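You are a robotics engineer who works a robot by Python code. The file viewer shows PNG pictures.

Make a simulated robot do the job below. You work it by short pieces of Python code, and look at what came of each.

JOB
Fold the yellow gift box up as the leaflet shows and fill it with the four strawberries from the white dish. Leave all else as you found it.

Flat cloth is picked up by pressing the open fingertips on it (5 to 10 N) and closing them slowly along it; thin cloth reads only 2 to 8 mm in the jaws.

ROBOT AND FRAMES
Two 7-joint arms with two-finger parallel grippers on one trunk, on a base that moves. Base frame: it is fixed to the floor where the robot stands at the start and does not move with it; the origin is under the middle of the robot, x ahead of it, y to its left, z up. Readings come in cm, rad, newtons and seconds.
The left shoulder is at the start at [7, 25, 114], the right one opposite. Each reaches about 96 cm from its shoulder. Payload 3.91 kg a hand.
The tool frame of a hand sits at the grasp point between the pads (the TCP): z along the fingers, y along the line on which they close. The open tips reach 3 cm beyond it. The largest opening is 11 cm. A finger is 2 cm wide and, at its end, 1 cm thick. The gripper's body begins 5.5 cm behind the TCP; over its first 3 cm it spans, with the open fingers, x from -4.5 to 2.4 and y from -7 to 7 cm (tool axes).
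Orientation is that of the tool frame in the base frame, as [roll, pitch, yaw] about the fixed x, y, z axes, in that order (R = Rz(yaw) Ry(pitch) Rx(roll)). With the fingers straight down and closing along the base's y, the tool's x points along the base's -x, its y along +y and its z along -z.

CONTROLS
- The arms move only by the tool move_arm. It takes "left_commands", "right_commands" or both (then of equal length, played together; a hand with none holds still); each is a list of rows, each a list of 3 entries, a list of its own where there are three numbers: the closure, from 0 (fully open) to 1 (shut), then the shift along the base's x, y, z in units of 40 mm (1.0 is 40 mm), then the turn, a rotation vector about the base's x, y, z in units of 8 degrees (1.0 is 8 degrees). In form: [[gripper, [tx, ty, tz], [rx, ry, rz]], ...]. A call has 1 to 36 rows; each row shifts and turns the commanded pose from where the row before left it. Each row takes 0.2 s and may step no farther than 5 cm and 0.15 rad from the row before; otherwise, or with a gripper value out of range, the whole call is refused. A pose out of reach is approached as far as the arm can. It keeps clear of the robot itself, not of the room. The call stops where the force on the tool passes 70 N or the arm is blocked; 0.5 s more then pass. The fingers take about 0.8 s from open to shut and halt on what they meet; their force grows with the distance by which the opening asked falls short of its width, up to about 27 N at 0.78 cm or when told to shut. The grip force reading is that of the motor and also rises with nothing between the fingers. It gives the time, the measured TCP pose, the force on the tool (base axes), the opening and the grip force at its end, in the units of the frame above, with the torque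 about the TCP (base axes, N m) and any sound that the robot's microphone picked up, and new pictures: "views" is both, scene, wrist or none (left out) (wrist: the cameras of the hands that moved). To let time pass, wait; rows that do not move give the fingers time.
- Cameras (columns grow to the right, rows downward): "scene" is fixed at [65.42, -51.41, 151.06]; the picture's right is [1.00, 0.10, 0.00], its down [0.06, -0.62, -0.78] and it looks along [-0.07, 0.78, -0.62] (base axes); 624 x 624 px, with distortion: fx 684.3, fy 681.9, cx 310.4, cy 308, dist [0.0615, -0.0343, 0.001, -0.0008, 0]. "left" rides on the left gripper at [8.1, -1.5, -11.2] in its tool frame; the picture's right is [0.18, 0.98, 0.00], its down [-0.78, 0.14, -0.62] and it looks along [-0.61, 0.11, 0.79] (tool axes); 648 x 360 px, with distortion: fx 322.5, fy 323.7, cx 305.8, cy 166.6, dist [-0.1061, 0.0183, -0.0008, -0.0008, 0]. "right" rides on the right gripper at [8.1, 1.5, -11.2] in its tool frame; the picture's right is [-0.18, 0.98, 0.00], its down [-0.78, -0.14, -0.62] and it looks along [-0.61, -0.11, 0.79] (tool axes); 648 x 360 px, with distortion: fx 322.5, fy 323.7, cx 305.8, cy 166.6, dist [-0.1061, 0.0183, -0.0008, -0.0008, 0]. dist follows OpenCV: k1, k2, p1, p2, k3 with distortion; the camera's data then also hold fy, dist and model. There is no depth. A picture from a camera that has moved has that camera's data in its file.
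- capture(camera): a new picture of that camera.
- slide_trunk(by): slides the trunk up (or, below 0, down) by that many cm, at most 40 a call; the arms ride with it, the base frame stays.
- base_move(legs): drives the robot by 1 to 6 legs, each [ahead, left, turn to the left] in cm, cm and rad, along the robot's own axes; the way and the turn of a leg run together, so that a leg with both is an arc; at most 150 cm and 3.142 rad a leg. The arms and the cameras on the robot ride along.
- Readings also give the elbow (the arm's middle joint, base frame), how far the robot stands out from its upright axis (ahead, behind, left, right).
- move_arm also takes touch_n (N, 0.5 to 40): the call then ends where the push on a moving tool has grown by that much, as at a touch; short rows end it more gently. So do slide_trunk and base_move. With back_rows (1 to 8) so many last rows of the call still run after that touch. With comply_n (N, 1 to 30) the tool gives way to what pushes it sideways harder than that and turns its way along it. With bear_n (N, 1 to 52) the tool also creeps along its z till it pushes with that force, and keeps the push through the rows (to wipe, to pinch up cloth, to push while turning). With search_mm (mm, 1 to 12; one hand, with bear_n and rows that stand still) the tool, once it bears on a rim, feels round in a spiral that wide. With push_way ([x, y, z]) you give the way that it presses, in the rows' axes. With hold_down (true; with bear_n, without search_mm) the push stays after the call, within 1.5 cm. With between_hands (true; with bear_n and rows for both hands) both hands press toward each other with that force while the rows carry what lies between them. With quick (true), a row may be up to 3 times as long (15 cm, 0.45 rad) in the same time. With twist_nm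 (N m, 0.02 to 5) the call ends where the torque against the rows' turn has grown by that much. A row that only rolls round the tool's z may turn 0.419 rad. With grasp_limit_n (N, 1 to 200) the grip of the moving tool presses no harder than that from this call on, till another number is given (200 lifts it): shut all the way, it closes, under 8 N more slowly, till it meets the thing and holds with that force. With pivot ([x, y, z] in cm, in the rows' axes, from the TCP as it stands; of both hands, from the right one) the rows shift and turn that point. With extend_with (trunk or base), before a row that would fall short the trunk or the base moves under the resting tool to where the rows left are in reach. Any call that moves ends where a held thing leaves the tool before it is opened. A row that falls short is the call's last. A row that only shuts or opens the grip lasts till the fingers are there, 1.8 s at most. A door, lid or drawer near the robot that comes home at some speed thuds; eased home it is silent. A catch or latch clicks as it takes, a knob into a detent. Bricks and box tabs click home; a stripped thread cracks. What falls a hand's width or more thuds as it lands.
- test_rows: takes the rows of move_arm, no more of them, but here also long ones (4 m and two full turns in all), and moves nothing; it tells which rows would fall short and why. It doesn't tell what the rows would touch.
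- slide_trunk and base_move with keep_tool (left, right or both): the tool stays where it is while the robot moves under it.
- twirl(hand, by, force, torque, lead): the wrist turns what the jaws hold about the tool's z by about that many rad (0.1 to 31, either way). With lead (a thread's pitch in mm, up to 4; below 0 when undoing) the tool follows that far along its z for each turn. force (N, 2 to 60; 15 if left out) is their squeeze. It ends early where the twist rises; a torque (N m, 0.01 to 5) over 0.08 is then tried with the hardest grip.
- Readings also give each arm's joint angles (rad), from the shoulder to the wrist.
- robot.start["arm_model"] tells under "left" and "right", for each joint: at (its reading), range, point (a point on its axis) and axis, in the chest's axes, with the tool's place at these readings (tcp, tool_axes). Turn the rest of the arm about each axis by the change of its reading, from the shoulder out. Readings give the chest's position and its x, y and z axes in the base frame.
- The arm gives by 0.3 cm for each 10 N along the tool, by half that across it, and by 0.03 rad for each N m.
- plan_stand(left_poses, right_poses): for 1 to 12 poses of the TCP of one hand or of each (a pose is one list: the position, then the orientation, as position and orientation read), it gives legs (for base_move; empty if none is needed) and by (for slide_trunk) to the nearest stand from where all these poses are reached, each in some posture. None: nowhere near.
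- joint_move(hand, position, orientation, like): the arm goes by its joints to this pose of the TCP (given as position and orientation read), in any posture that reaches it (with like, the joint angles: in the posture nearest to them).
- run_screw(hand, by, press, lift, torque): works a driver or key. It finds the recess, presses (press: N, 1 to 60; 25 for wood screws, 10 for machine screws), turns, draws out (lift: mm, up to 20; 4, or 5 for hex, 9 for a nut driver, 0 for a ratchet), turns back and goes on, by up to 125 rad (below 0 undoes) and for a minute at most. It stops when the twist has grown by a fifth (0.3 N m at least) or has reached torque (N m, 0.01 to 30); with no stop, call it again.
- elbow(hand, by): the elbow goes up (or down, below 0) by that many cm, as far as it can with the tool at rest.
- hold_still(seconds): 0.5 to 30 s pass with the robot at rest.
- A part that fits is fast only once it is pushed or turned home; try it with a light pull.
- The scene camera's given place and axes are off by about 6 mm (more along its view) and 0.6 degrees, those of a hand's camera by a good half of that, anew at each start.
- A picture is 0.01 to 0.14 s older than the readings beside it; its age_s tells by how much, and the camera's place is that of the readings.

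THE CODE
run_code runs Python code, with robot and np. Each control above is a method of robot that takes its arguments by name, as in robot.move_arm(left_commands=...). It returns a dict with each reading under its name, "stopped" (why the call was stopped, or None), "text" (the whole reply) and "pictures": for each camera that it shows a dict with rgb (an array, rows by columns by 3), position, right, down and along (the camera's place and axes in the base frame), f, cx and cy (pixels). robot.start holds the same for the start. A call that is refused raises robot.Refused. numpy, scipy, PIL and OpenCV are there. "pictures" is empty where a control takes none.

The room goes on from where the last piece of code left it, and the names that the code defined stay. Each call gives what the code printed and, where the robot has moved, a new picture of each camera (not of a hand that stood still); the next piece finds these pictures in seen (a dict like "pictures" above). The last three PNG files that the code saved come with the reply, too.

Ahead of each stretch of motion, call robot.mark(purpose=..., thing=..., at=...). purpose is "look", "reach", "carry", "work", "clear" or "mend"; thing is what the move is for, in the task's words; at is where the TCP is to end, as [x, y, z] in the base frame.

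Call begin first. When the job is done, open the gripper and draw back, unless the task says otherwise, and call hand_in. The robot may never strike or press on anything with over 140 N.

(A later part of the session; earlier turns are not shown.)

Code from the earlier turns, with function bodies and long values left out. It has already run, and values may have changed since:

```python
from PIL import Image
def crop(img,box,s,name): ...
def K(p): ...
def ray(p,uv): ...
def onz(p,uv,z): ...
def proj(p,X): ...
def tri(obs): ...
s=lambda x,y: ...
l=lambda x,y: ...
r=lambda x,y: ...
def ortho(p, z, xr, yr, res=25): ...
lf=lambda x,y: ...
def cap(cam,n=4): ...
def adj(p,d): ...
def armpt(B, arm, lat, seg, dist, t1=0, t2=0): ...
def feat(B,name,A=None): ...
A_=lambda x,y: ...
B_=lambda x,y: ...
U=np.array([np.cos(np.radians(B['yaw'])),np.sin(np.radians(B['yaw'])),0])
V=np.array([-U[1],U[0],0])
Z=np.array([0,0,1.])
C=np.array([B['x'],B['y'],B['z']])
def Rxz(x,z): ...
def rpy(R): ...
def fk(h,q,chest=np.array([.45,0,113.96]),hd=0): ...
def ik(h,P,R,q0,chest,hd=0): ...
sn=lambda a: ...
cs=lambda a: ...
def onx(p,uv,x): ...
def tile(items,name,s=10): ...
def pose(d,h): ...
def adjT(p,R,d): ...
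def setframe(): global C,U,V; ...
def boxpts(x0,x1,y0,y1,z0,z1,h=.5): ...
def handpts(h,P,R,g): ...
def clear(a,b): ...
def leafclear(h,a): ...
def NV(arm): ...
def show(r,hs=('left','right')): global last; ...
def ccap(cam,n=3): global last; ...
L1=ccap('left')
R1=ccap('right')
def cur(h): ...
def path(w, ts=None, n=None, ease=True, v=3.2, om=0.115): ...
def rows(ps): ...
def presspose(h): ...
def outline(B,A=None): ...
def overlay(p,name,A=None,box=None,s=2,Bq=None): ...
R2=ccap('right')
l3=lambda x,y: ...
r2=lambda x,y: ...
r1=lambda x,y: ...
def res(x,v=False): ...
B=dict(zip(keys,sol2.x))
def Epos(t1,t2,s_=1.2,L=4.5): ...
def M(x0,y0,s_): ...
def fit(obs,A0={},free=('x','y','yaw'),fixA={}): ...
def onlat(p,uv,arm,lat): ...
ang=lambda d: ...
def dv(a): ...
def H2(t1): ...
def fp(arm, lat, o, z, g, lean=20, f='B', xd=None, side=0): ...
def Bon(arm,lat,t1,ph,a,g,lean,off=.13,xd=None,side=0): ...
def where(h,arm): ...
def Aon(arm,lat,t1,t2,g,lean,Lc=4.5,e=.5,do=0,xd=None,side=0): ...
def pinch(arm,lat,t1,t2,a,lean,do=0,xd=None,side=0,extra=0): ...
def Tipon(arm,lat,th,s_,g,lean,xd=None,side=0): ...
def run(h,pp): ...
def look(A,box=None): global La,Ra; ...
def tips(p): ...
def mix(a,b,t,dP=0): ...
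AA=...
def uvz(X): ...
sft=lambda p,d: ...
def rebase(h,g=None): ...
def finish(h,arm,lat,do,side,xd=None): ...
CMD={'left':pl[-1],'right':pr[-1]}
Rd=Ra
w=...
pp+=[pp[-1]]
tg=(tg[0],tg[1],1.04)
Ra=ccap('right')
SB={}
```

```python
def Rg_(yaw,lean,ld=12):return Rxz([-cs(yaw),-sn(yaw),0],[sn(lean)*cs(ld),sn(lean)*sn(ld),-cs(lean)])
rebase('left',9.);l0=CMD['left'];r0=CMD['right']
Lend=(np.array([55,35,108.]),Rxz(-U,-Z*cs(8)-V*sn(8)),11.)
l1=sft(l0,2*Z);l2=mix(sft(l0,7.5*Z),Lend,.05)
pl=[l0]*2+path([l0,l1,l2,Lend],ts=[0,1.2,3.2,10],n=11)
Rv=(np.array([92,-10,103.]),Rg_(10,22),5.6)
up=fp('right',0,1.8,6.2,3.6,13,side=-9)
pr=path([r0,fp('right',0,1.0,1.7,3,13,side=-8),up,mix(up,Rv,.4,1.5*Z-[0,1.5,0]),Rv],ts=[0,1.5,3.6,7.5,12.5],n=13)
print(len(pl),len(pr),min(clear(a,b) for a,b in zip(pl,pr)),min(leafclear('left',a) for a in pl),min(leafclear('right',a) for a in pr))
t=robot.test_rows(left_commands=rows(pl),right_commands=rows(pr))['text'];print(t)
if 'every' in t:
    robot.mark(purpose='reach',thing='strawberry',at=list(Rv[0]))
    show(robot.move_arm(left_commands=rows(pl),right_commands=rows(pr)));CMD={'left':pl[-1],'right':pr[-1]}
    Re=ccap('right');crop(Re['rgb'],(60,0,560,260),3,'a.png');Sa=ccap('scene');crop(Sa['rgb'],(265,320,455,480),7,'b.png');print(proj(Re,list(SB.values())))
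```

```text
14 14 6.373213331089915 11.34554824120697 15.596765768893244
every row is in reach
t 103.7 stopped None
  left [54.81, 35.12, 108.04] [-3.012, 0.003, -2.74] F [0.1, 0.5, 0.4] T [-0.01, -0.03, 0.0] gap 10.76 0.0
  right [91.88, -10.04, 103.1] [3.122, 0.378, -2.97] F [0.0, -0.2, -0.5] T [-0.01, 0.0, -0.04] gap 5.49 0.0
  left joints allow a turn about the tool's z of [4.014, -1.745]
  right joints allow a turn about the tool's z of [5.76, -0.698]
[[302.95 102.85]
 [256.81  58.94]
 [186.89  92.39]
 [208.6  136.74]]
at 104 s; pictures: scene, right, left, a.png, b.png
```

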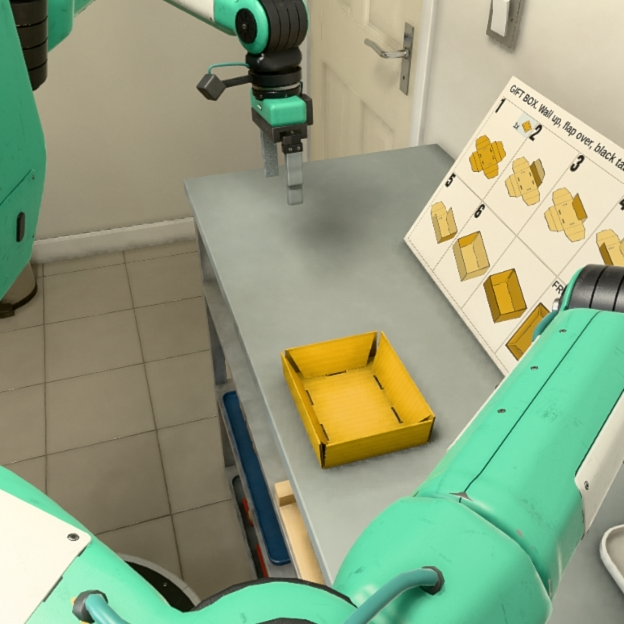

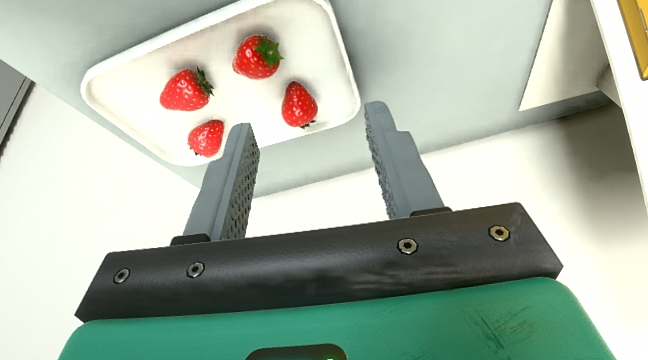

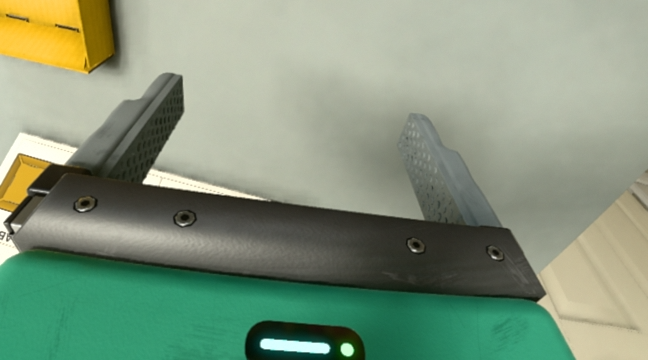

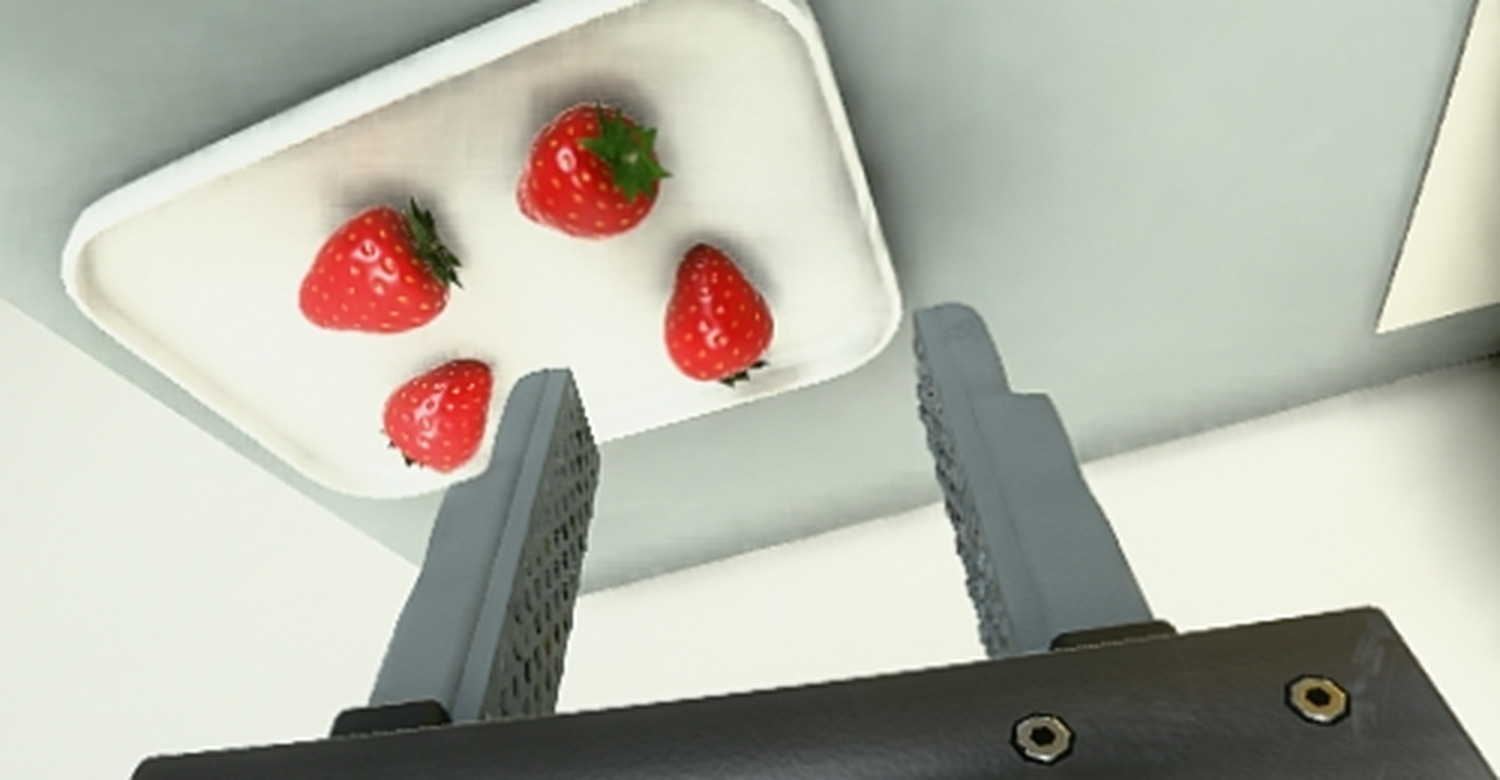

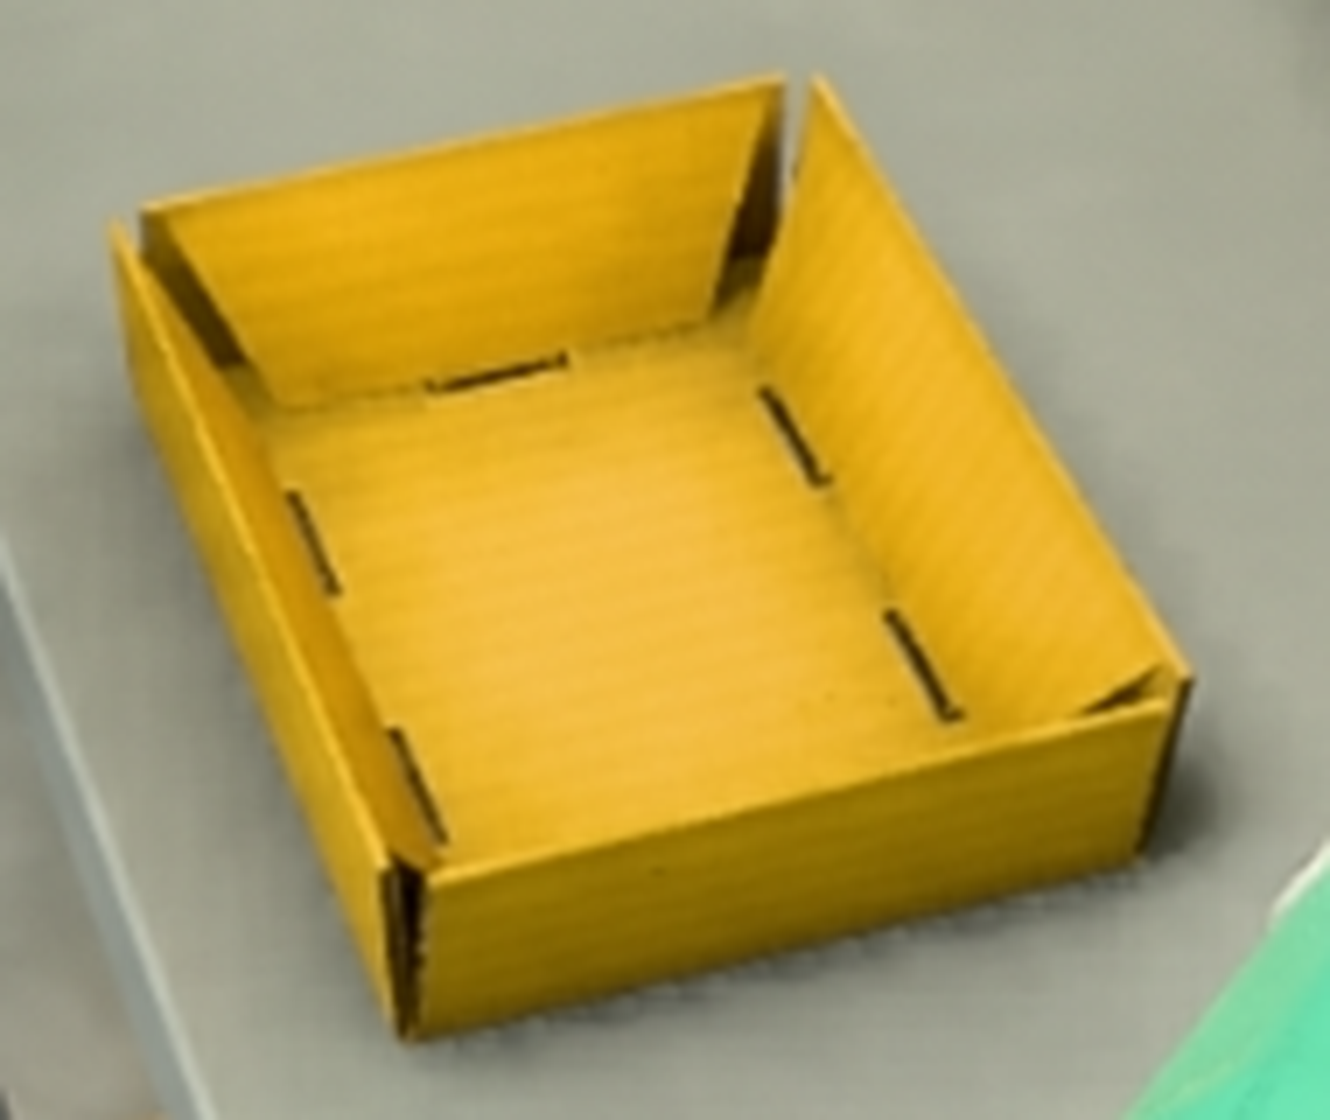

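```python
e_=M(60,0,3);q_=M(520,130,5);l_=M(0,25,7);r1t=M(275-128,150,5)
OB=dict(A=([(Re,e_(719,325)),(R2,q_(398,254)),(L1,l_(252,612))],[(Re,e_(703,247)),(R2,q_(305,258)),(L1,l_(232,500))],108),
B=([(Re,e_(594,169)),(R2,q_(217,374)),(R1,r1t(1058,272))],[(Re,e_(524,212)),(R1,r1t(1008,293))],136),
D=([(Re,e_(385,270)),(R2,q_(177,515)),(R1,r1t(914,346))],[(Re,e_(305,308)),(R2,q_(168,583)),(R1,r1t(863,373))],126),
C=([(Re,e_(435,420)),(R2,q_(293,480))],[(Re,e_(488,366)),(R2,q_(272,424))],102))
for k,(oc,ot,wpx) in OB.items():
    X,e=tri(oc);T,e2=tri(ot);dep=(X-Re['position'])@Re['along'];SB[k]=X
    print(k,X,np.round(e,2),T,np.round(e2,2),'heading',ang(T-X).round(),'dia',(wpx/3/322*dep).round(2))
m=M(265,320,7)
Bn,A=fit([(Sa,{('left','s',0):m(497,371),('near','s',-1):m(311,545),('far','s',1):m(797,437),('far','s',-1):m(926,666),('near','s',1):m(414,787)})])
print([uvz(onz(Sa,m(*p),C[2]+4.3)) for p in[(145,207),(783,77),(432,878),(1168,697)]])
```

```text
A [102.32  -9.67  90.83] [0.17 0.18 0.15] [100.19 -10.19  89.68] [0.09 0.06 0.07] heading 194.0 dia 3.24
B [ 96.62 -12.94  90.54] [0.05 0.12 0.1 ] [ 99.02 -15.12  89.06] [0.11 0.11] heading 318.0 dia 3.39
D [ 99.65 -19.02  90.61] [0.13 0.21 0.11] [ 99.99 -21.23  91.43] [0.12 0.18 0.07] heading 279.0 dia 3.43
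C [106.67 -19.35  90.57] [0.12 0.12] [105.08 -17.33  89.66] [0.05 0.05] heading 128.0 dia 3.42
{'x': 66.22, 'y': 8.23, 'yaw': 21.86} {} rms 0.2
[array([-6.16,  8.15,  4.3 ]), array([6.35, 8.01, 4.3 ]), array([-6.34, -8.41,  4.3 ]), array([ 6.3 , -8.48,  4.3 ])]
at 104 s; pictures: none, as the robot has not moved
```

```python
B.update(Bn);setframe()
for k,(oc,ot,wpx) in OB.items():
    X=onz(Re,oc[0][1],90.85);T=onz(Re,ot[0][1],90.0);SB[k]=X;print(k,X,ang(T-X))
def gp(c,R,g,dep=2.15):return (np.array(c)-R[:,2]*dep,R,g)
def lowest(p):return handpts('right',*p)[:,2].min()
G=gp(SB['A']+[0,.1,.1],Rg_(13,18),5.2);print(lowest(G))
a=cur('right');pp=path([a,sft(G,-3.5*G[1][:,2]),G],ts=[0,4,6.5],n=7)
t=robot.test_rows(right_commands=rows(pp))['text'];print(t)
if 'every' in t:
    robot.mark(purpose='reach',thing='strawberry',at=list(G[0]));run('right',pp);print(G[0])
    Ra=ccap('right');P,R,g=cur('right');print(proj(Ra,P+R[:,2]*2.15))
```

```text
A [102.41  -9.82  90.85] 188.8580899640119
B [ 96.3  -12.89  90.85] 313.55715213355086
D [ 99.24 -18.93  90.85] 304.22480545089087
C [106.18 -19.31  90.85] 127.10723254682526
89.81222305712578
every row is in reach
t 105.3 stopped None
  left [54.83, 35.13, 108.02] [-3.012, 0.003, -2.74] F [0.3, 1.1, 0.2] T [0.01, -0.02, -0.02] gap 10.76 0.1
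  right [101.84, -9.91, 93.23] [-3.128, 0.315, -2.915] F [-0.3, 0.4, 0.7] T [-0.02, 0.0, -0.04] gap 5.19 0.0
  right joints allow a turn about the tool's z of [5.934, -0.175]
[101.76  -9.86  92.99]
[[312.67 138.85]]
at 105 s; pictures: scene, right
```

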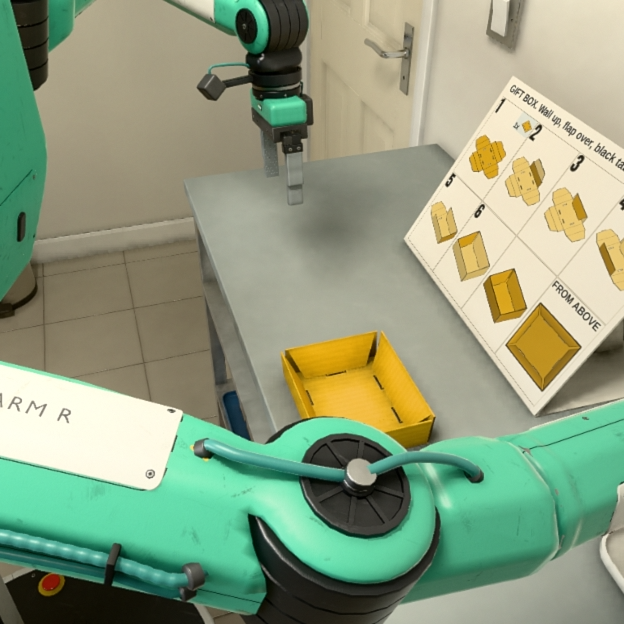

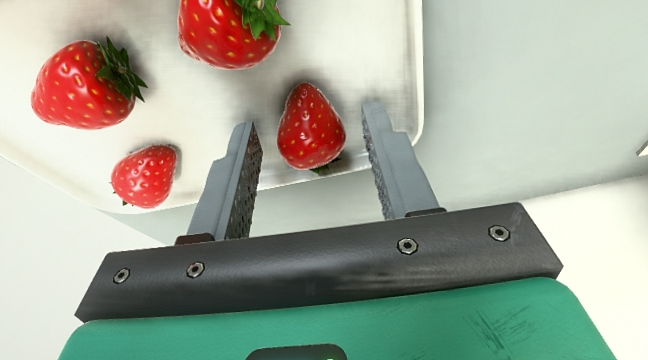

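```python
Rf=Ra
for k,px in(('A',(311,137)),('D',(90,86)),('C',(141,180))):
    X,e=tri(OB[k][0]+[(Rf,px)]*2);print(k,X,np.round(e,2),onz(Rf,px,90.8))
robot.mark(purpose='reach',thing='strawberry',at=list(G[0]-.1*Z))
show(robot.move_arm(right_commands=[[1-4.4/11,[0,0,-.09],[0,0,0]],[1,[0,0,0],[0,0,0]]],grasp_limit_n=3),('right',))
```

```text
A [102.52  -9.77  90.83] [0.07 0.2  0.31 0.19 0.19] [102.83  -9.83  90.8 ]
D [ 99.47 -19.01  90.75] [0.09 0.28 0.1  0.09 0.09] [ 99.41 -19.06  90.8 ]
C [106.66 -19.46  90.68] [0.15 0.22 0.15 0.15] [106.63 -19.56  90.8 ]
t 107.0 stopped None
  right [102.04, -9.87, 92.8] [-3.13, 0.313, -2.915] F [-0.2, -0.2, 1.0] T [0.03, 0.0, -0.01] gap 3.21 4.3
  right joints allow a turn about the tool's z of [5.934, -0.175]
at 107 s; pictures: scene, right
```

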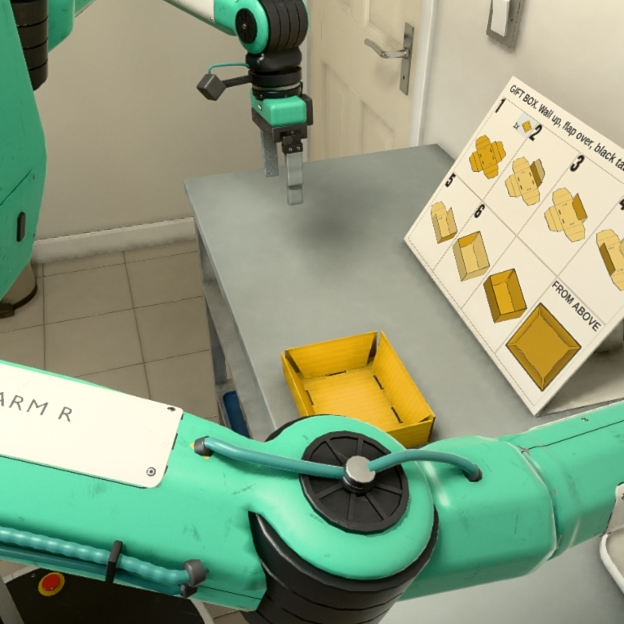

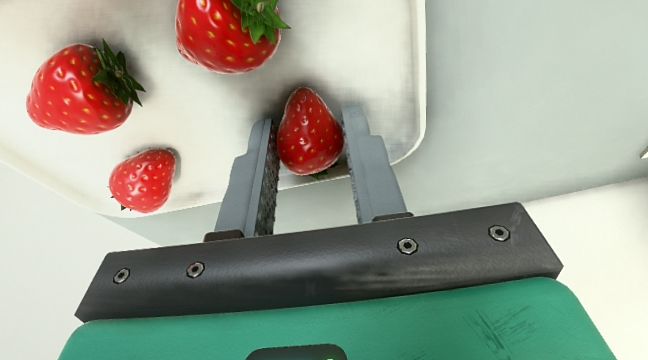

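```python
SB['D']=np.array([99.45,-19.03,90.85]);SB['C']=np.array([106.5,-19.45,90.85]);SB['B']=np.array([96.4,-12.92,90.85])
def carry(cz,uv,R,rad):
    P,R0_,g=cur('right');a=(P,R0_,0.);dep=(P[2]-cz)/-R0_[2,2]
    T=gp(C+uv[0]*U+uv[1]*V+(rad+.12)*Z,R,0.,dep)
    w=[a,mix(a,T,.02,4*Z),mix(a,T,.2,8.5*Z),mix(a,T,.82,9*Z),mix(a,T,.99,5.5*Z),T]
    pp=path(w,ts=[0,1.8,4,10.5,13,15.6],n=16)
    cl=min(leafclear('right',p) for p in pp),min(clear(cur('left'),p) for p in pp[-4:]);print(dep,cl,lowest(T))
    t=robot.test_rows(right_commands=rows(pp))['text'];assert 'every' in t and min(cl)>3,t
    robot.mark(purpose='carry',thing='strawberry',at=list(T[0]))
    show(robot.move_arm(right_commands=rows(pp)),('right',));CMD['right']=T;print(T[0])
carry(90.83,(2.7,0),Rg_(21,8,22),1.6)
```

```text
2.070741184922814 (np.float64(10.705285469630287), np.float64(16.601234624457085)) 89.90818041379416
t 110.7 stopped None
  right [68.18, 9.07, 92.85] [3.138, 0.148, -2.774] F [-0.4, 0.5, -0.5] T [0.01, -0.01, 0.0] gap 3.21 3.3
  right joints allow a turn about the tool's z of [5.411, -1.222]
[68.46  9.13 93.02]
at 111 s; pictures: scene, right
```

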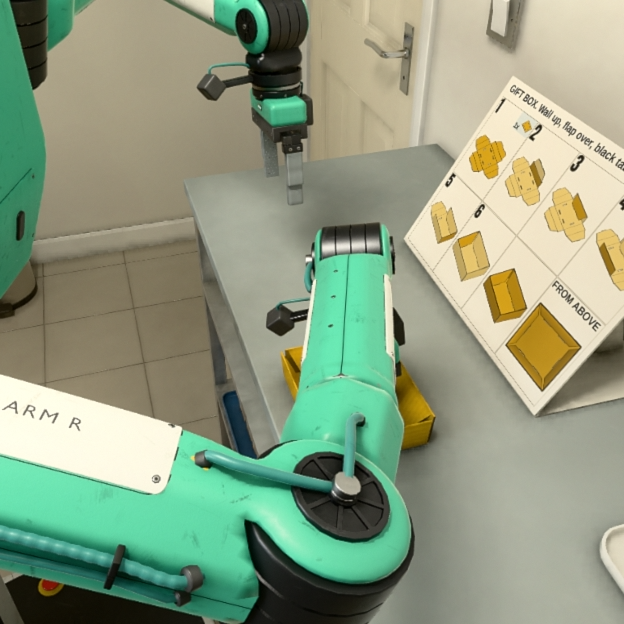

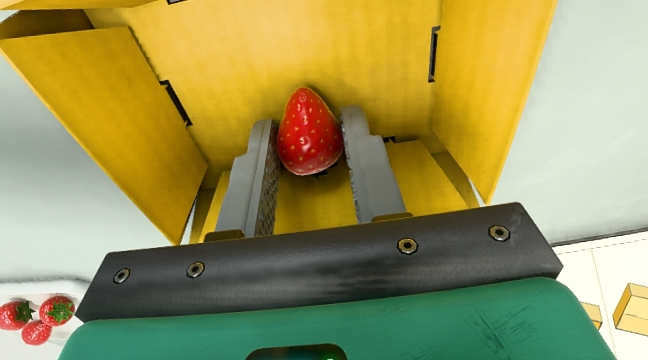

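```python
for z in(90.0,90.4,90.8):
    print(z,np.array([onz(Re,e_(*p),z)[:2] for p in[(600,443),(800,388),(440,492),(901,300),(812,30)]]).tolist().__repr__()[:0],[onz(Re,e_(*p),z)[:2] for p in[(440,492),(600,443),(800,388)]],[onz(Rf,p,z)[:2] for p in[(190,203),(262,189),(360,169)]],[onz(L1,l_(*p),z)[:2] for p in[(0,852),(470,765)]])
im=np.hstack([ortho(p,90.6,(88,114),(-30,-1),22) for p in(Re,Rf)]);Image.fromarray(im).save('a.png')
```

```text
90.0  [array([111.96, -20.67]), array([109.41, -14.17]), array([106.9 ,  -6.97])] [array([111.04, -17.87]), array([109.2 , -12.64]), array([106.94,  -6.45])] [array([110.78, -19.56]), array([106.05,  -6.17])]
90.4  [array([111.33, -20.48]), array([108.83, -14.11]), array([106.38,  -7.05])] [array([110.29, -17.63]), array([108.51, -12.59]), array([106.34,  -6.63])] [array([110.42, -19.11]), array([105.74,  -5.85])]
90.8  [array([110.7 , -20.29]), array([108.26, -14.05]), array([105.85,  -7.14])] [array([109.53, -17.38]), array([107.83, -12.54]), array([105.73,  -6.8 ])] [array([110.07, -18.66]), array([105.43,  -5.53])]
at 111 s; pictures: a.png
```

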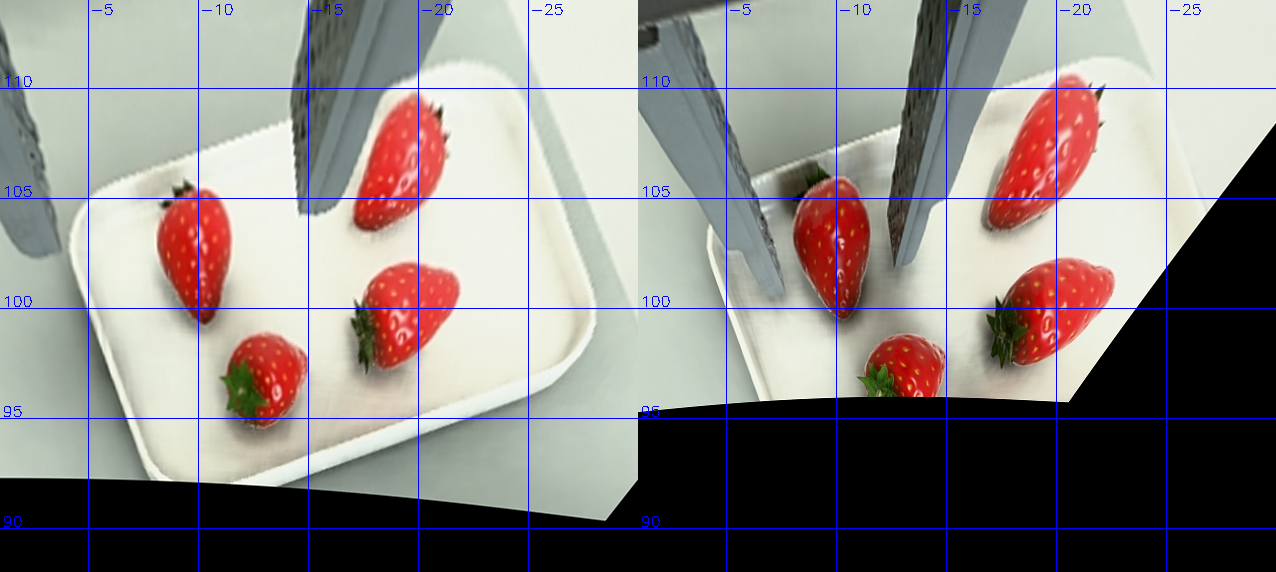

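```python
def leave_to(G,stop=2.5,go=4.7):
    P,R,g=cur('right');a=(P,R,go)
    up=sft(a,-5.5*R[:,2]);pre=sft(G,-stop*G[1][:,2]);hi=sft(G,-6*G[1][:,2])
    w=[a,mix(up,hi,.01),mix(up,hi,.18,3*Z),mix(up,hi,.82,2.5*Z),mix(up,hi,.99),pre]
    pp=[a]+path(w,ts=[0,2.3,4.5,11,13.2,14.7+(2.5-stop)*.6],n=int(15.5+(2.5-stop)*.6))
    cl=min(leafclear('right',p) for p in pp);t=robot.test_rows(right_commands=rows(pp+[G]))['text'];print(cl,lowest(G));assert 'every' in t and cl>3,t
    robot.mark(purpose='clear',thing='strawberry',at=list(P))
    show(robot.move_arm(right_commands=rows(pp[:2])),('right',))
    robot.mark(purpose='reach',thing='strawberry',at=list(G[0]))
    show(robot.move_arm(right_commands=rows(pp[1:])),('right',));CMD['right']=pre;print(pre[0])
G=gp(SB['C']+[-.3,-.05,.05],Rg_(-24,27,-14),4.5)
leave_to(G)
Ra=ccap('right');print(proj(Ra,SB['C']));crop(Ra['rgb'],(120,0,520,230),3,'a.png')
```

```text
12.213083853718418 89.4108558295688
t 111.8 stopped None
  right [68.31, 9.15, 92.84] [3.14, 0.144, -2.773] F [0.1, 0.7, -0.5] T [-0.02, 0.01, 0.03] gap 4.69 0.0
  left_mean force [-0.13, -0.11, 0.22]
  right_mean force [0.07, -0.28, 0.18]
  right joints allow a turn about the tool's z of [5.411, -1.222]
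t 115.3 stopped None
  right [104.34, -18.96, 95.13] [3.044, 0.458, 2.683] F [-0.3, -0.4, -0.2] T [0.02, 0.01, -0.01] gap 4.39 0.0
  right joints allow a turn about the tool's z of [5.236, -1.047]
[104.15 -18.99  95.04]
[[312.96 111.87]]
at 115 s; pictures: scene, right, a.png
```

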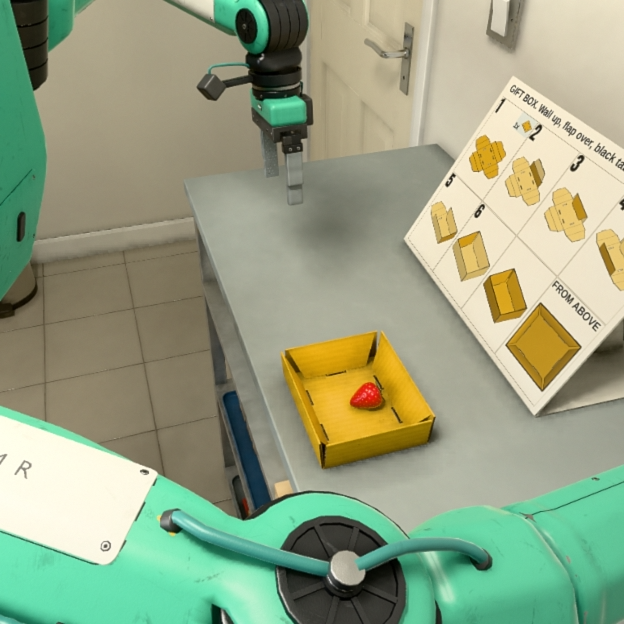

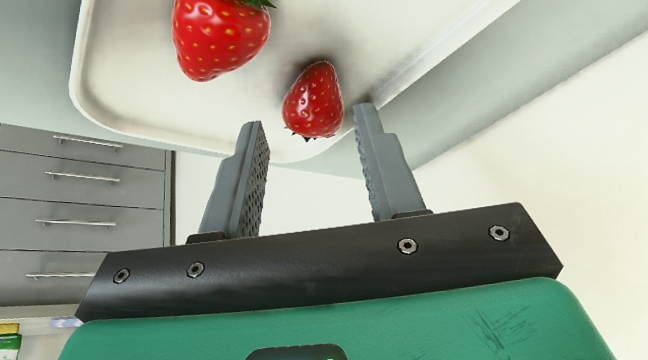

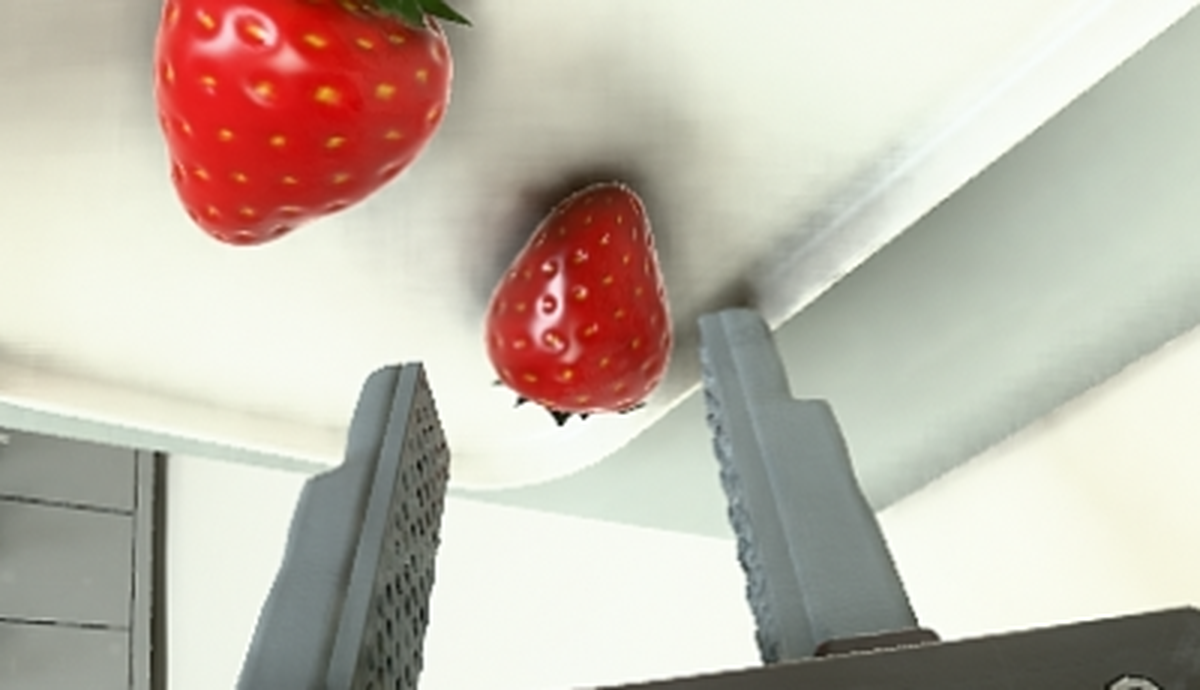

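```python
G=sft(G,np.array([-.12,-.05,.12]));Q=handpts('right',*G);Q=Q[Q[:,2]<91];print('to rim',((np.array([109.6,-17.4])-Q[:,:2])@dv(20)).min())
def take(G):
    a=cur('right');a=(a[0],a[1],G[2]);pp=path([a,G],n=3,ease=False);pp+=[(G[0],G[1],0.)]
    show(robot.move_arm(right_commands=rows(pp),grasp_limit_n=3),('right',));print(G[0])
take(G)
Sa=ccap('scene');print(uvz(onz(Sa,(370,396),90.85)),uvz(onz(Sa,(351,403),89.9)))
```

```text
to rim 0.8582200657088208
t 117.4 stopped None
  right [105.08, -19.36, 92.75] [3.046, 0.464, 2.68] F [0.6, -0.6, 1.3] T [-0.03, -0.03, -0.02] gap 3.17 2.6
  right joints allow a turn about the tool's z of [5.236, -0.873]
[105.13 -19.31  92.94]
[ 2.09 -0.5   1.6 ] [-0.21 -0.07  0.65]
at 117 s; pictures: scene, right
```

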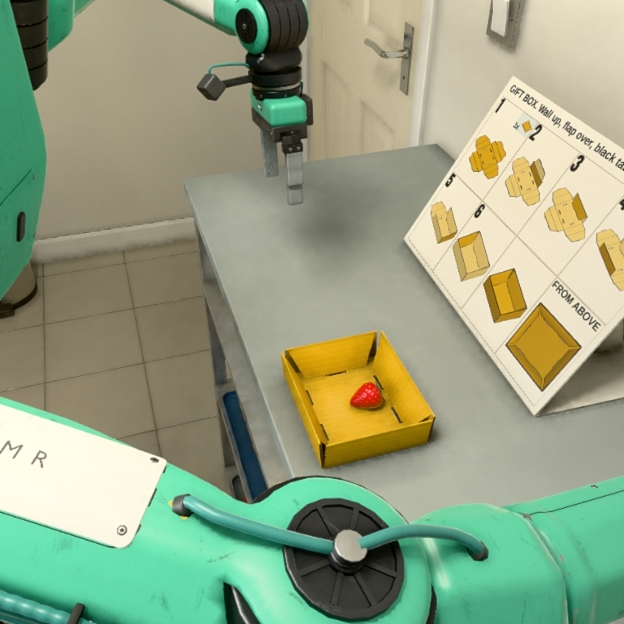

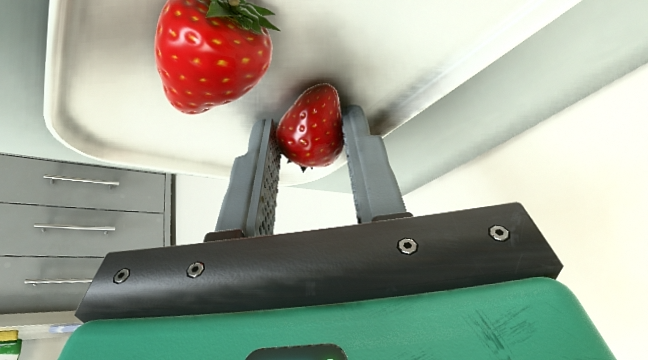

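```python
carry(90.8,(-2.2,.1),Rg_(10,12,12),1.62)
```

```text
2.1905515788095618 (np.float64(15.597129814711598), np.float64(16.28832866817258)) 89.98304273614312
Traceback (most recent call last):
  File "code86", line 2, in <module>
    carry(90.8,(-2.2,.1),Rg_(10,12,12),1.62)
    ~~~~~^^^^^^^^^^^^^^^^^^^^^^^^^^^^^^^^^^^
  File "code82", line 11, in carry
    show(robot.move_arm(right_commands=rows(pp)),('right',));CMD['right']=T;print(T[0])
         ~~~~~~~~~~~~~~^^^^^^^^^^^^^^^^^^^^^^^^^
Refused: row 4 steps farther than a row can; nothing moved
at 117 s; pictures: scene
```

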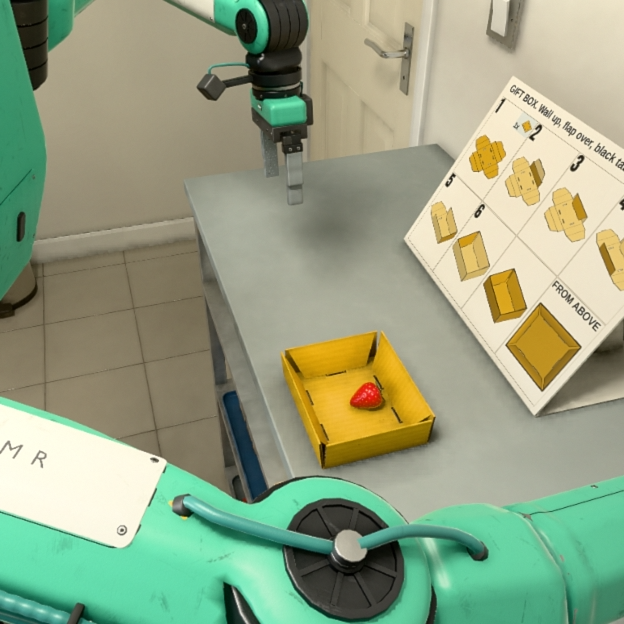

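```python
path0=path
def path(w,ts=None,n=None,**k):
    while True:
        pp=path0(w,ts,n,**k);rr=rows(pp)
        if max(np.linalg.norm(r_[1])*4 for r_ in rr)<4.95 and max(np.linalg.norm(r_[2])*8 for r_ in rr)<8.5:return pp
        n=len(pp)
carry(90.8,(-2.2,.1),Rg_(10,12,12),1.62)
```

```text
2.1905515788095618 (np.float64(15.597129814711598), np.float64(16.28832866817258)) 89.98304273614312
t 121.4 stopped None
  right [63.68, 7.44, 93.41] [3.134, 0.208, -2.97] F [0.3, 0.4, 0.1] T [0.0, -0.01, -0.02] gap 3.19 2.3
  right joints allow a turn about the tool's z of [5.061, -1.571]
[63.69  7.41 93.13]
at 121 s; pictures: scene, right
```

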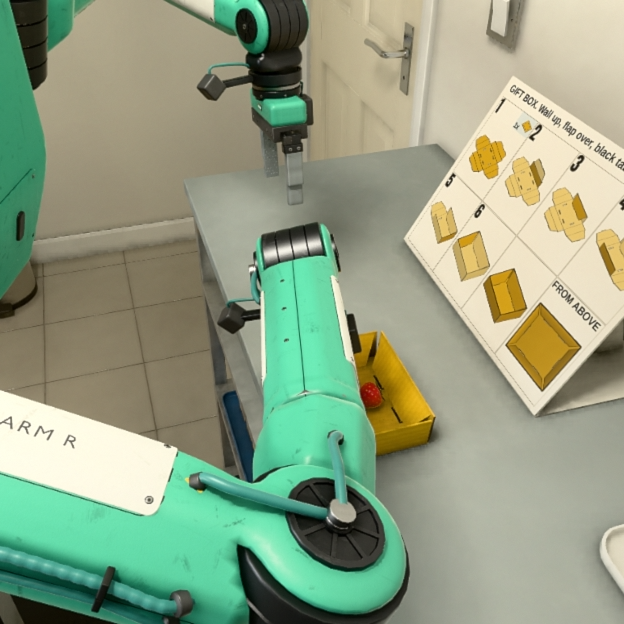

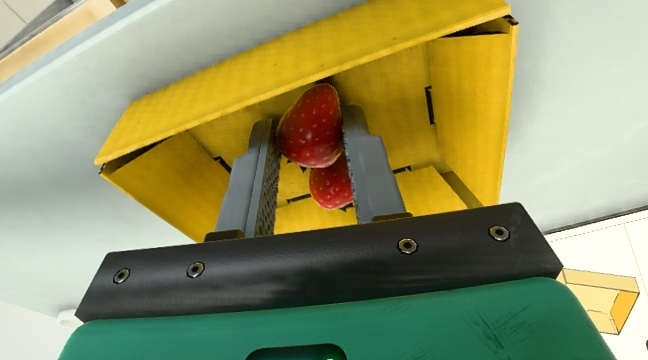

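```python
show(robot.move_arm(right_commands=[[1,[0,0,-.085],[0,0,0]]]),('right',))
G=gp(SB['B']+[.15,.05,.15],Rg_(-32,14,-25),4.7)
leave_to(G,go=4.4)
Ra=ccap('right');print(proj(Ra,[SB['B'],SB['D']]));crop(Ra['rgb'],(120,0,520,230),3,'a.png');Sa=ccap('scene');crop(Sa['rgb'],(265,320,455,480),6,'b.png')
```

```text
t 121.8 stopped None
  right [63.68, 7.25, 93.09] [3.133, 0.209, -2.973] F [-0.8, 0.4, 1.8] T [-0.02, 0.01, 0.0] gap 3.2 2.8
  right joints allow a turn about the tool's z of [5.061, -1.571]
13.726977174257675 89.83349649139298
t 122.4 stopped None
  right [63.73, 7.54, 92.85] [3.133, 0.207, -2.973] F [-0.8, 0.1, 0.4] T [-0.01, 0.01, -0.01] gap 4.37 0.0
  left_mean force [-0.05, -0.26, -0.05]
  right_mean force [0.2, 0.06, 0.35]
  right joints allow a turn about the tool's z of [5.061, -1.571]
t 125.9 stopped None
  right [95.55, -12.1, 95.41] [3.11, 0.24, 2.582] F [0.3, -0.4, 0.6] T [-0.03, 0.01, 0.04] gap 4.67 0.0
  right joints allow a turn about the tool's z of [5.061, -1.222]
[ 95.53 -12.39  95.51]
[[304.43 112.13]
 [268.2  183.41]]
at 126 s; pictures: scene, right, a.png, b.png
```

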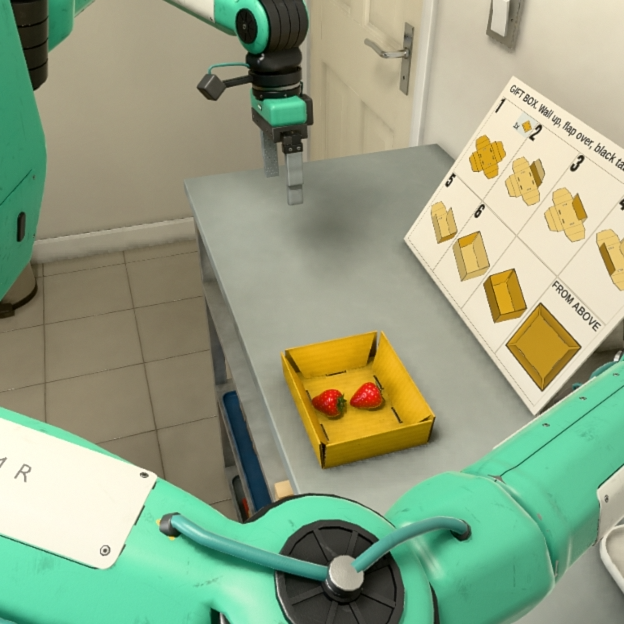

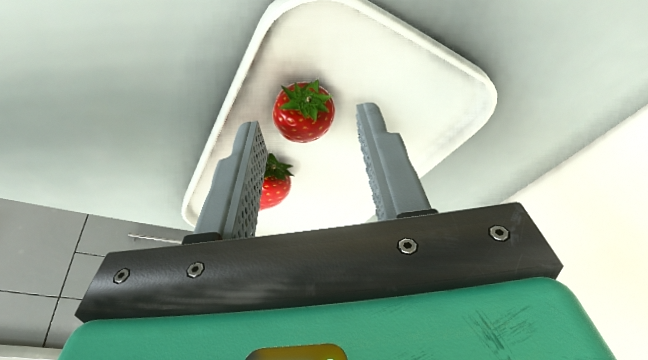

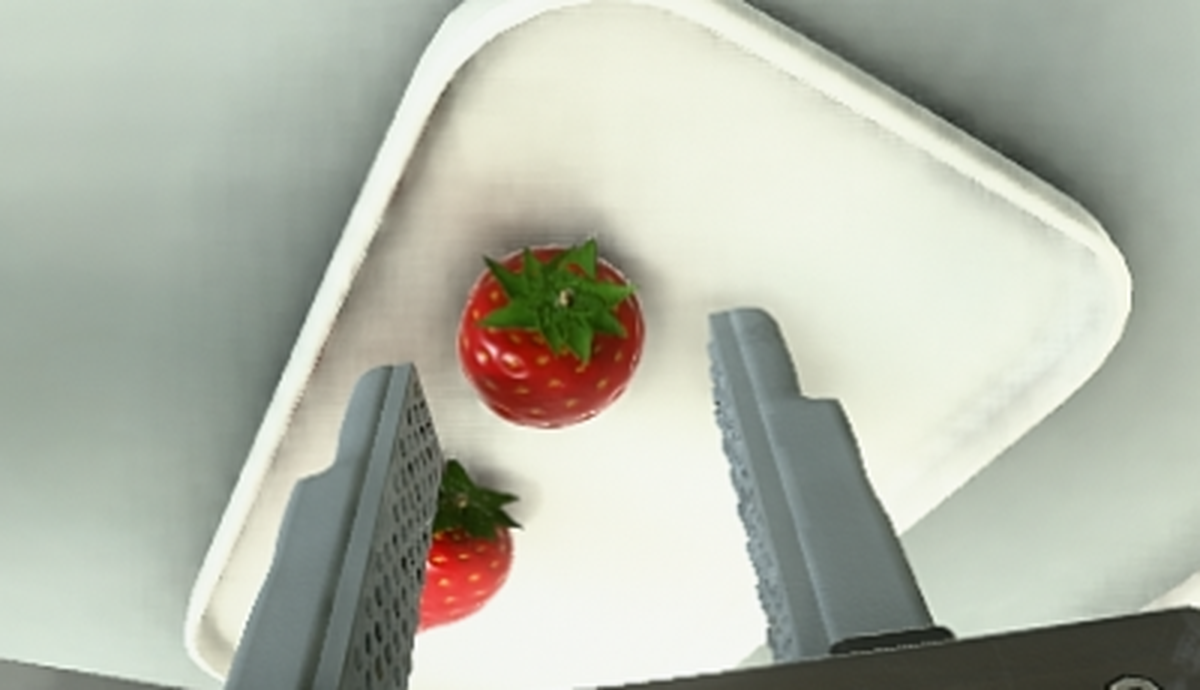

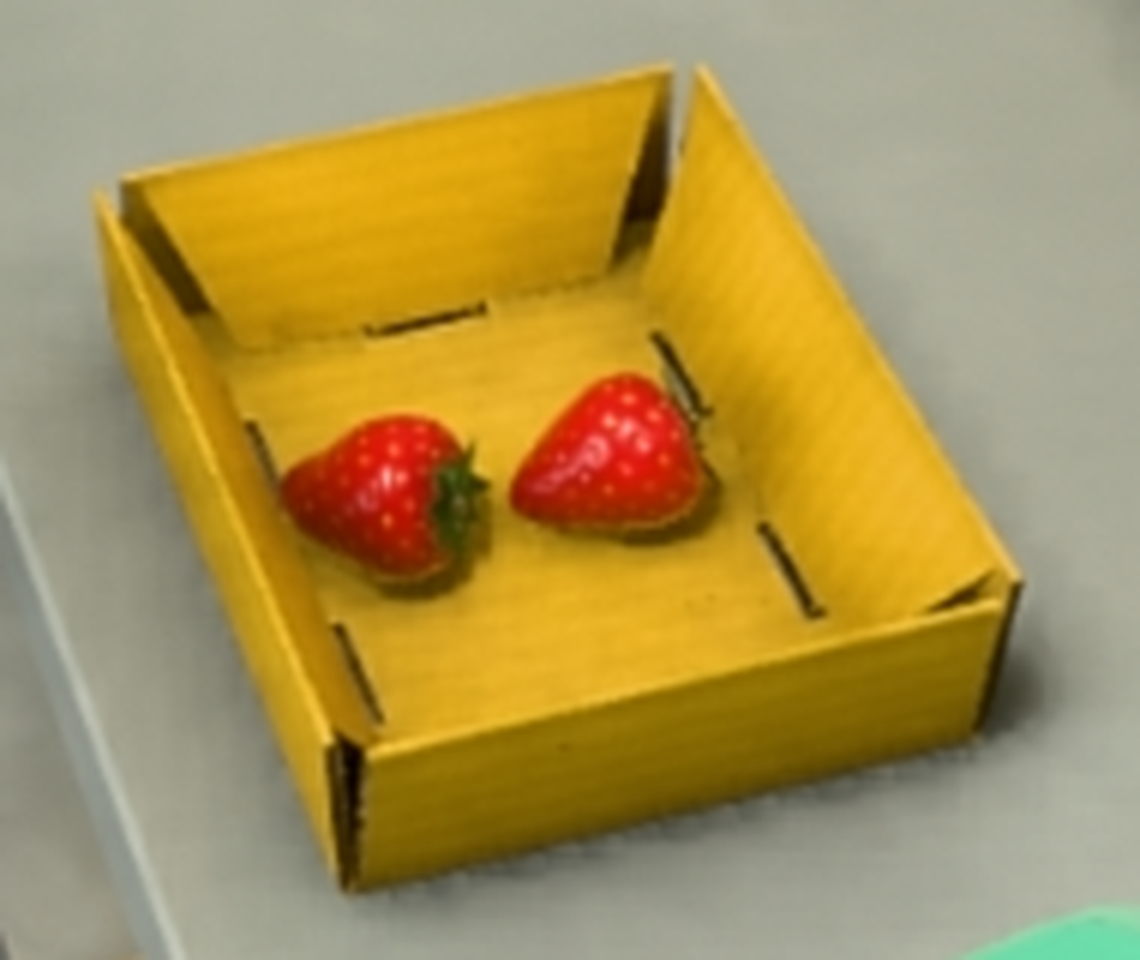

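```python
import inspect
print(cur('right'))
print(G)
p=robot.capture(camera='right')['pictures']['right']
from PIL import Image
Image.fromarray(p['rgb']).resize((1296,720)).save('r.png')
p=robot.capture(camera='scene')['pictures']['scene']
Image.fromarray(p['rgb']).resize((1248,1248)).save('s.png')
```

```text
(array([ 95.55, -12.1 ,  95.41]), array([[-0.82,  0.52,  0.22],
       [ 0.52,  0.85, -0.1 ],
       [-0.24,  0.03, -0.97]]), 4.67)
(array([ 96.08, -12.65,  93.09]), array([[-0.82,  0.53,  0.22],
       [ 0.52,  0.85, -0.1 ],
       [-0.24,  0.03, -0.97]]), 4.7)
at 126 s; pictures: r.png, s.png
```

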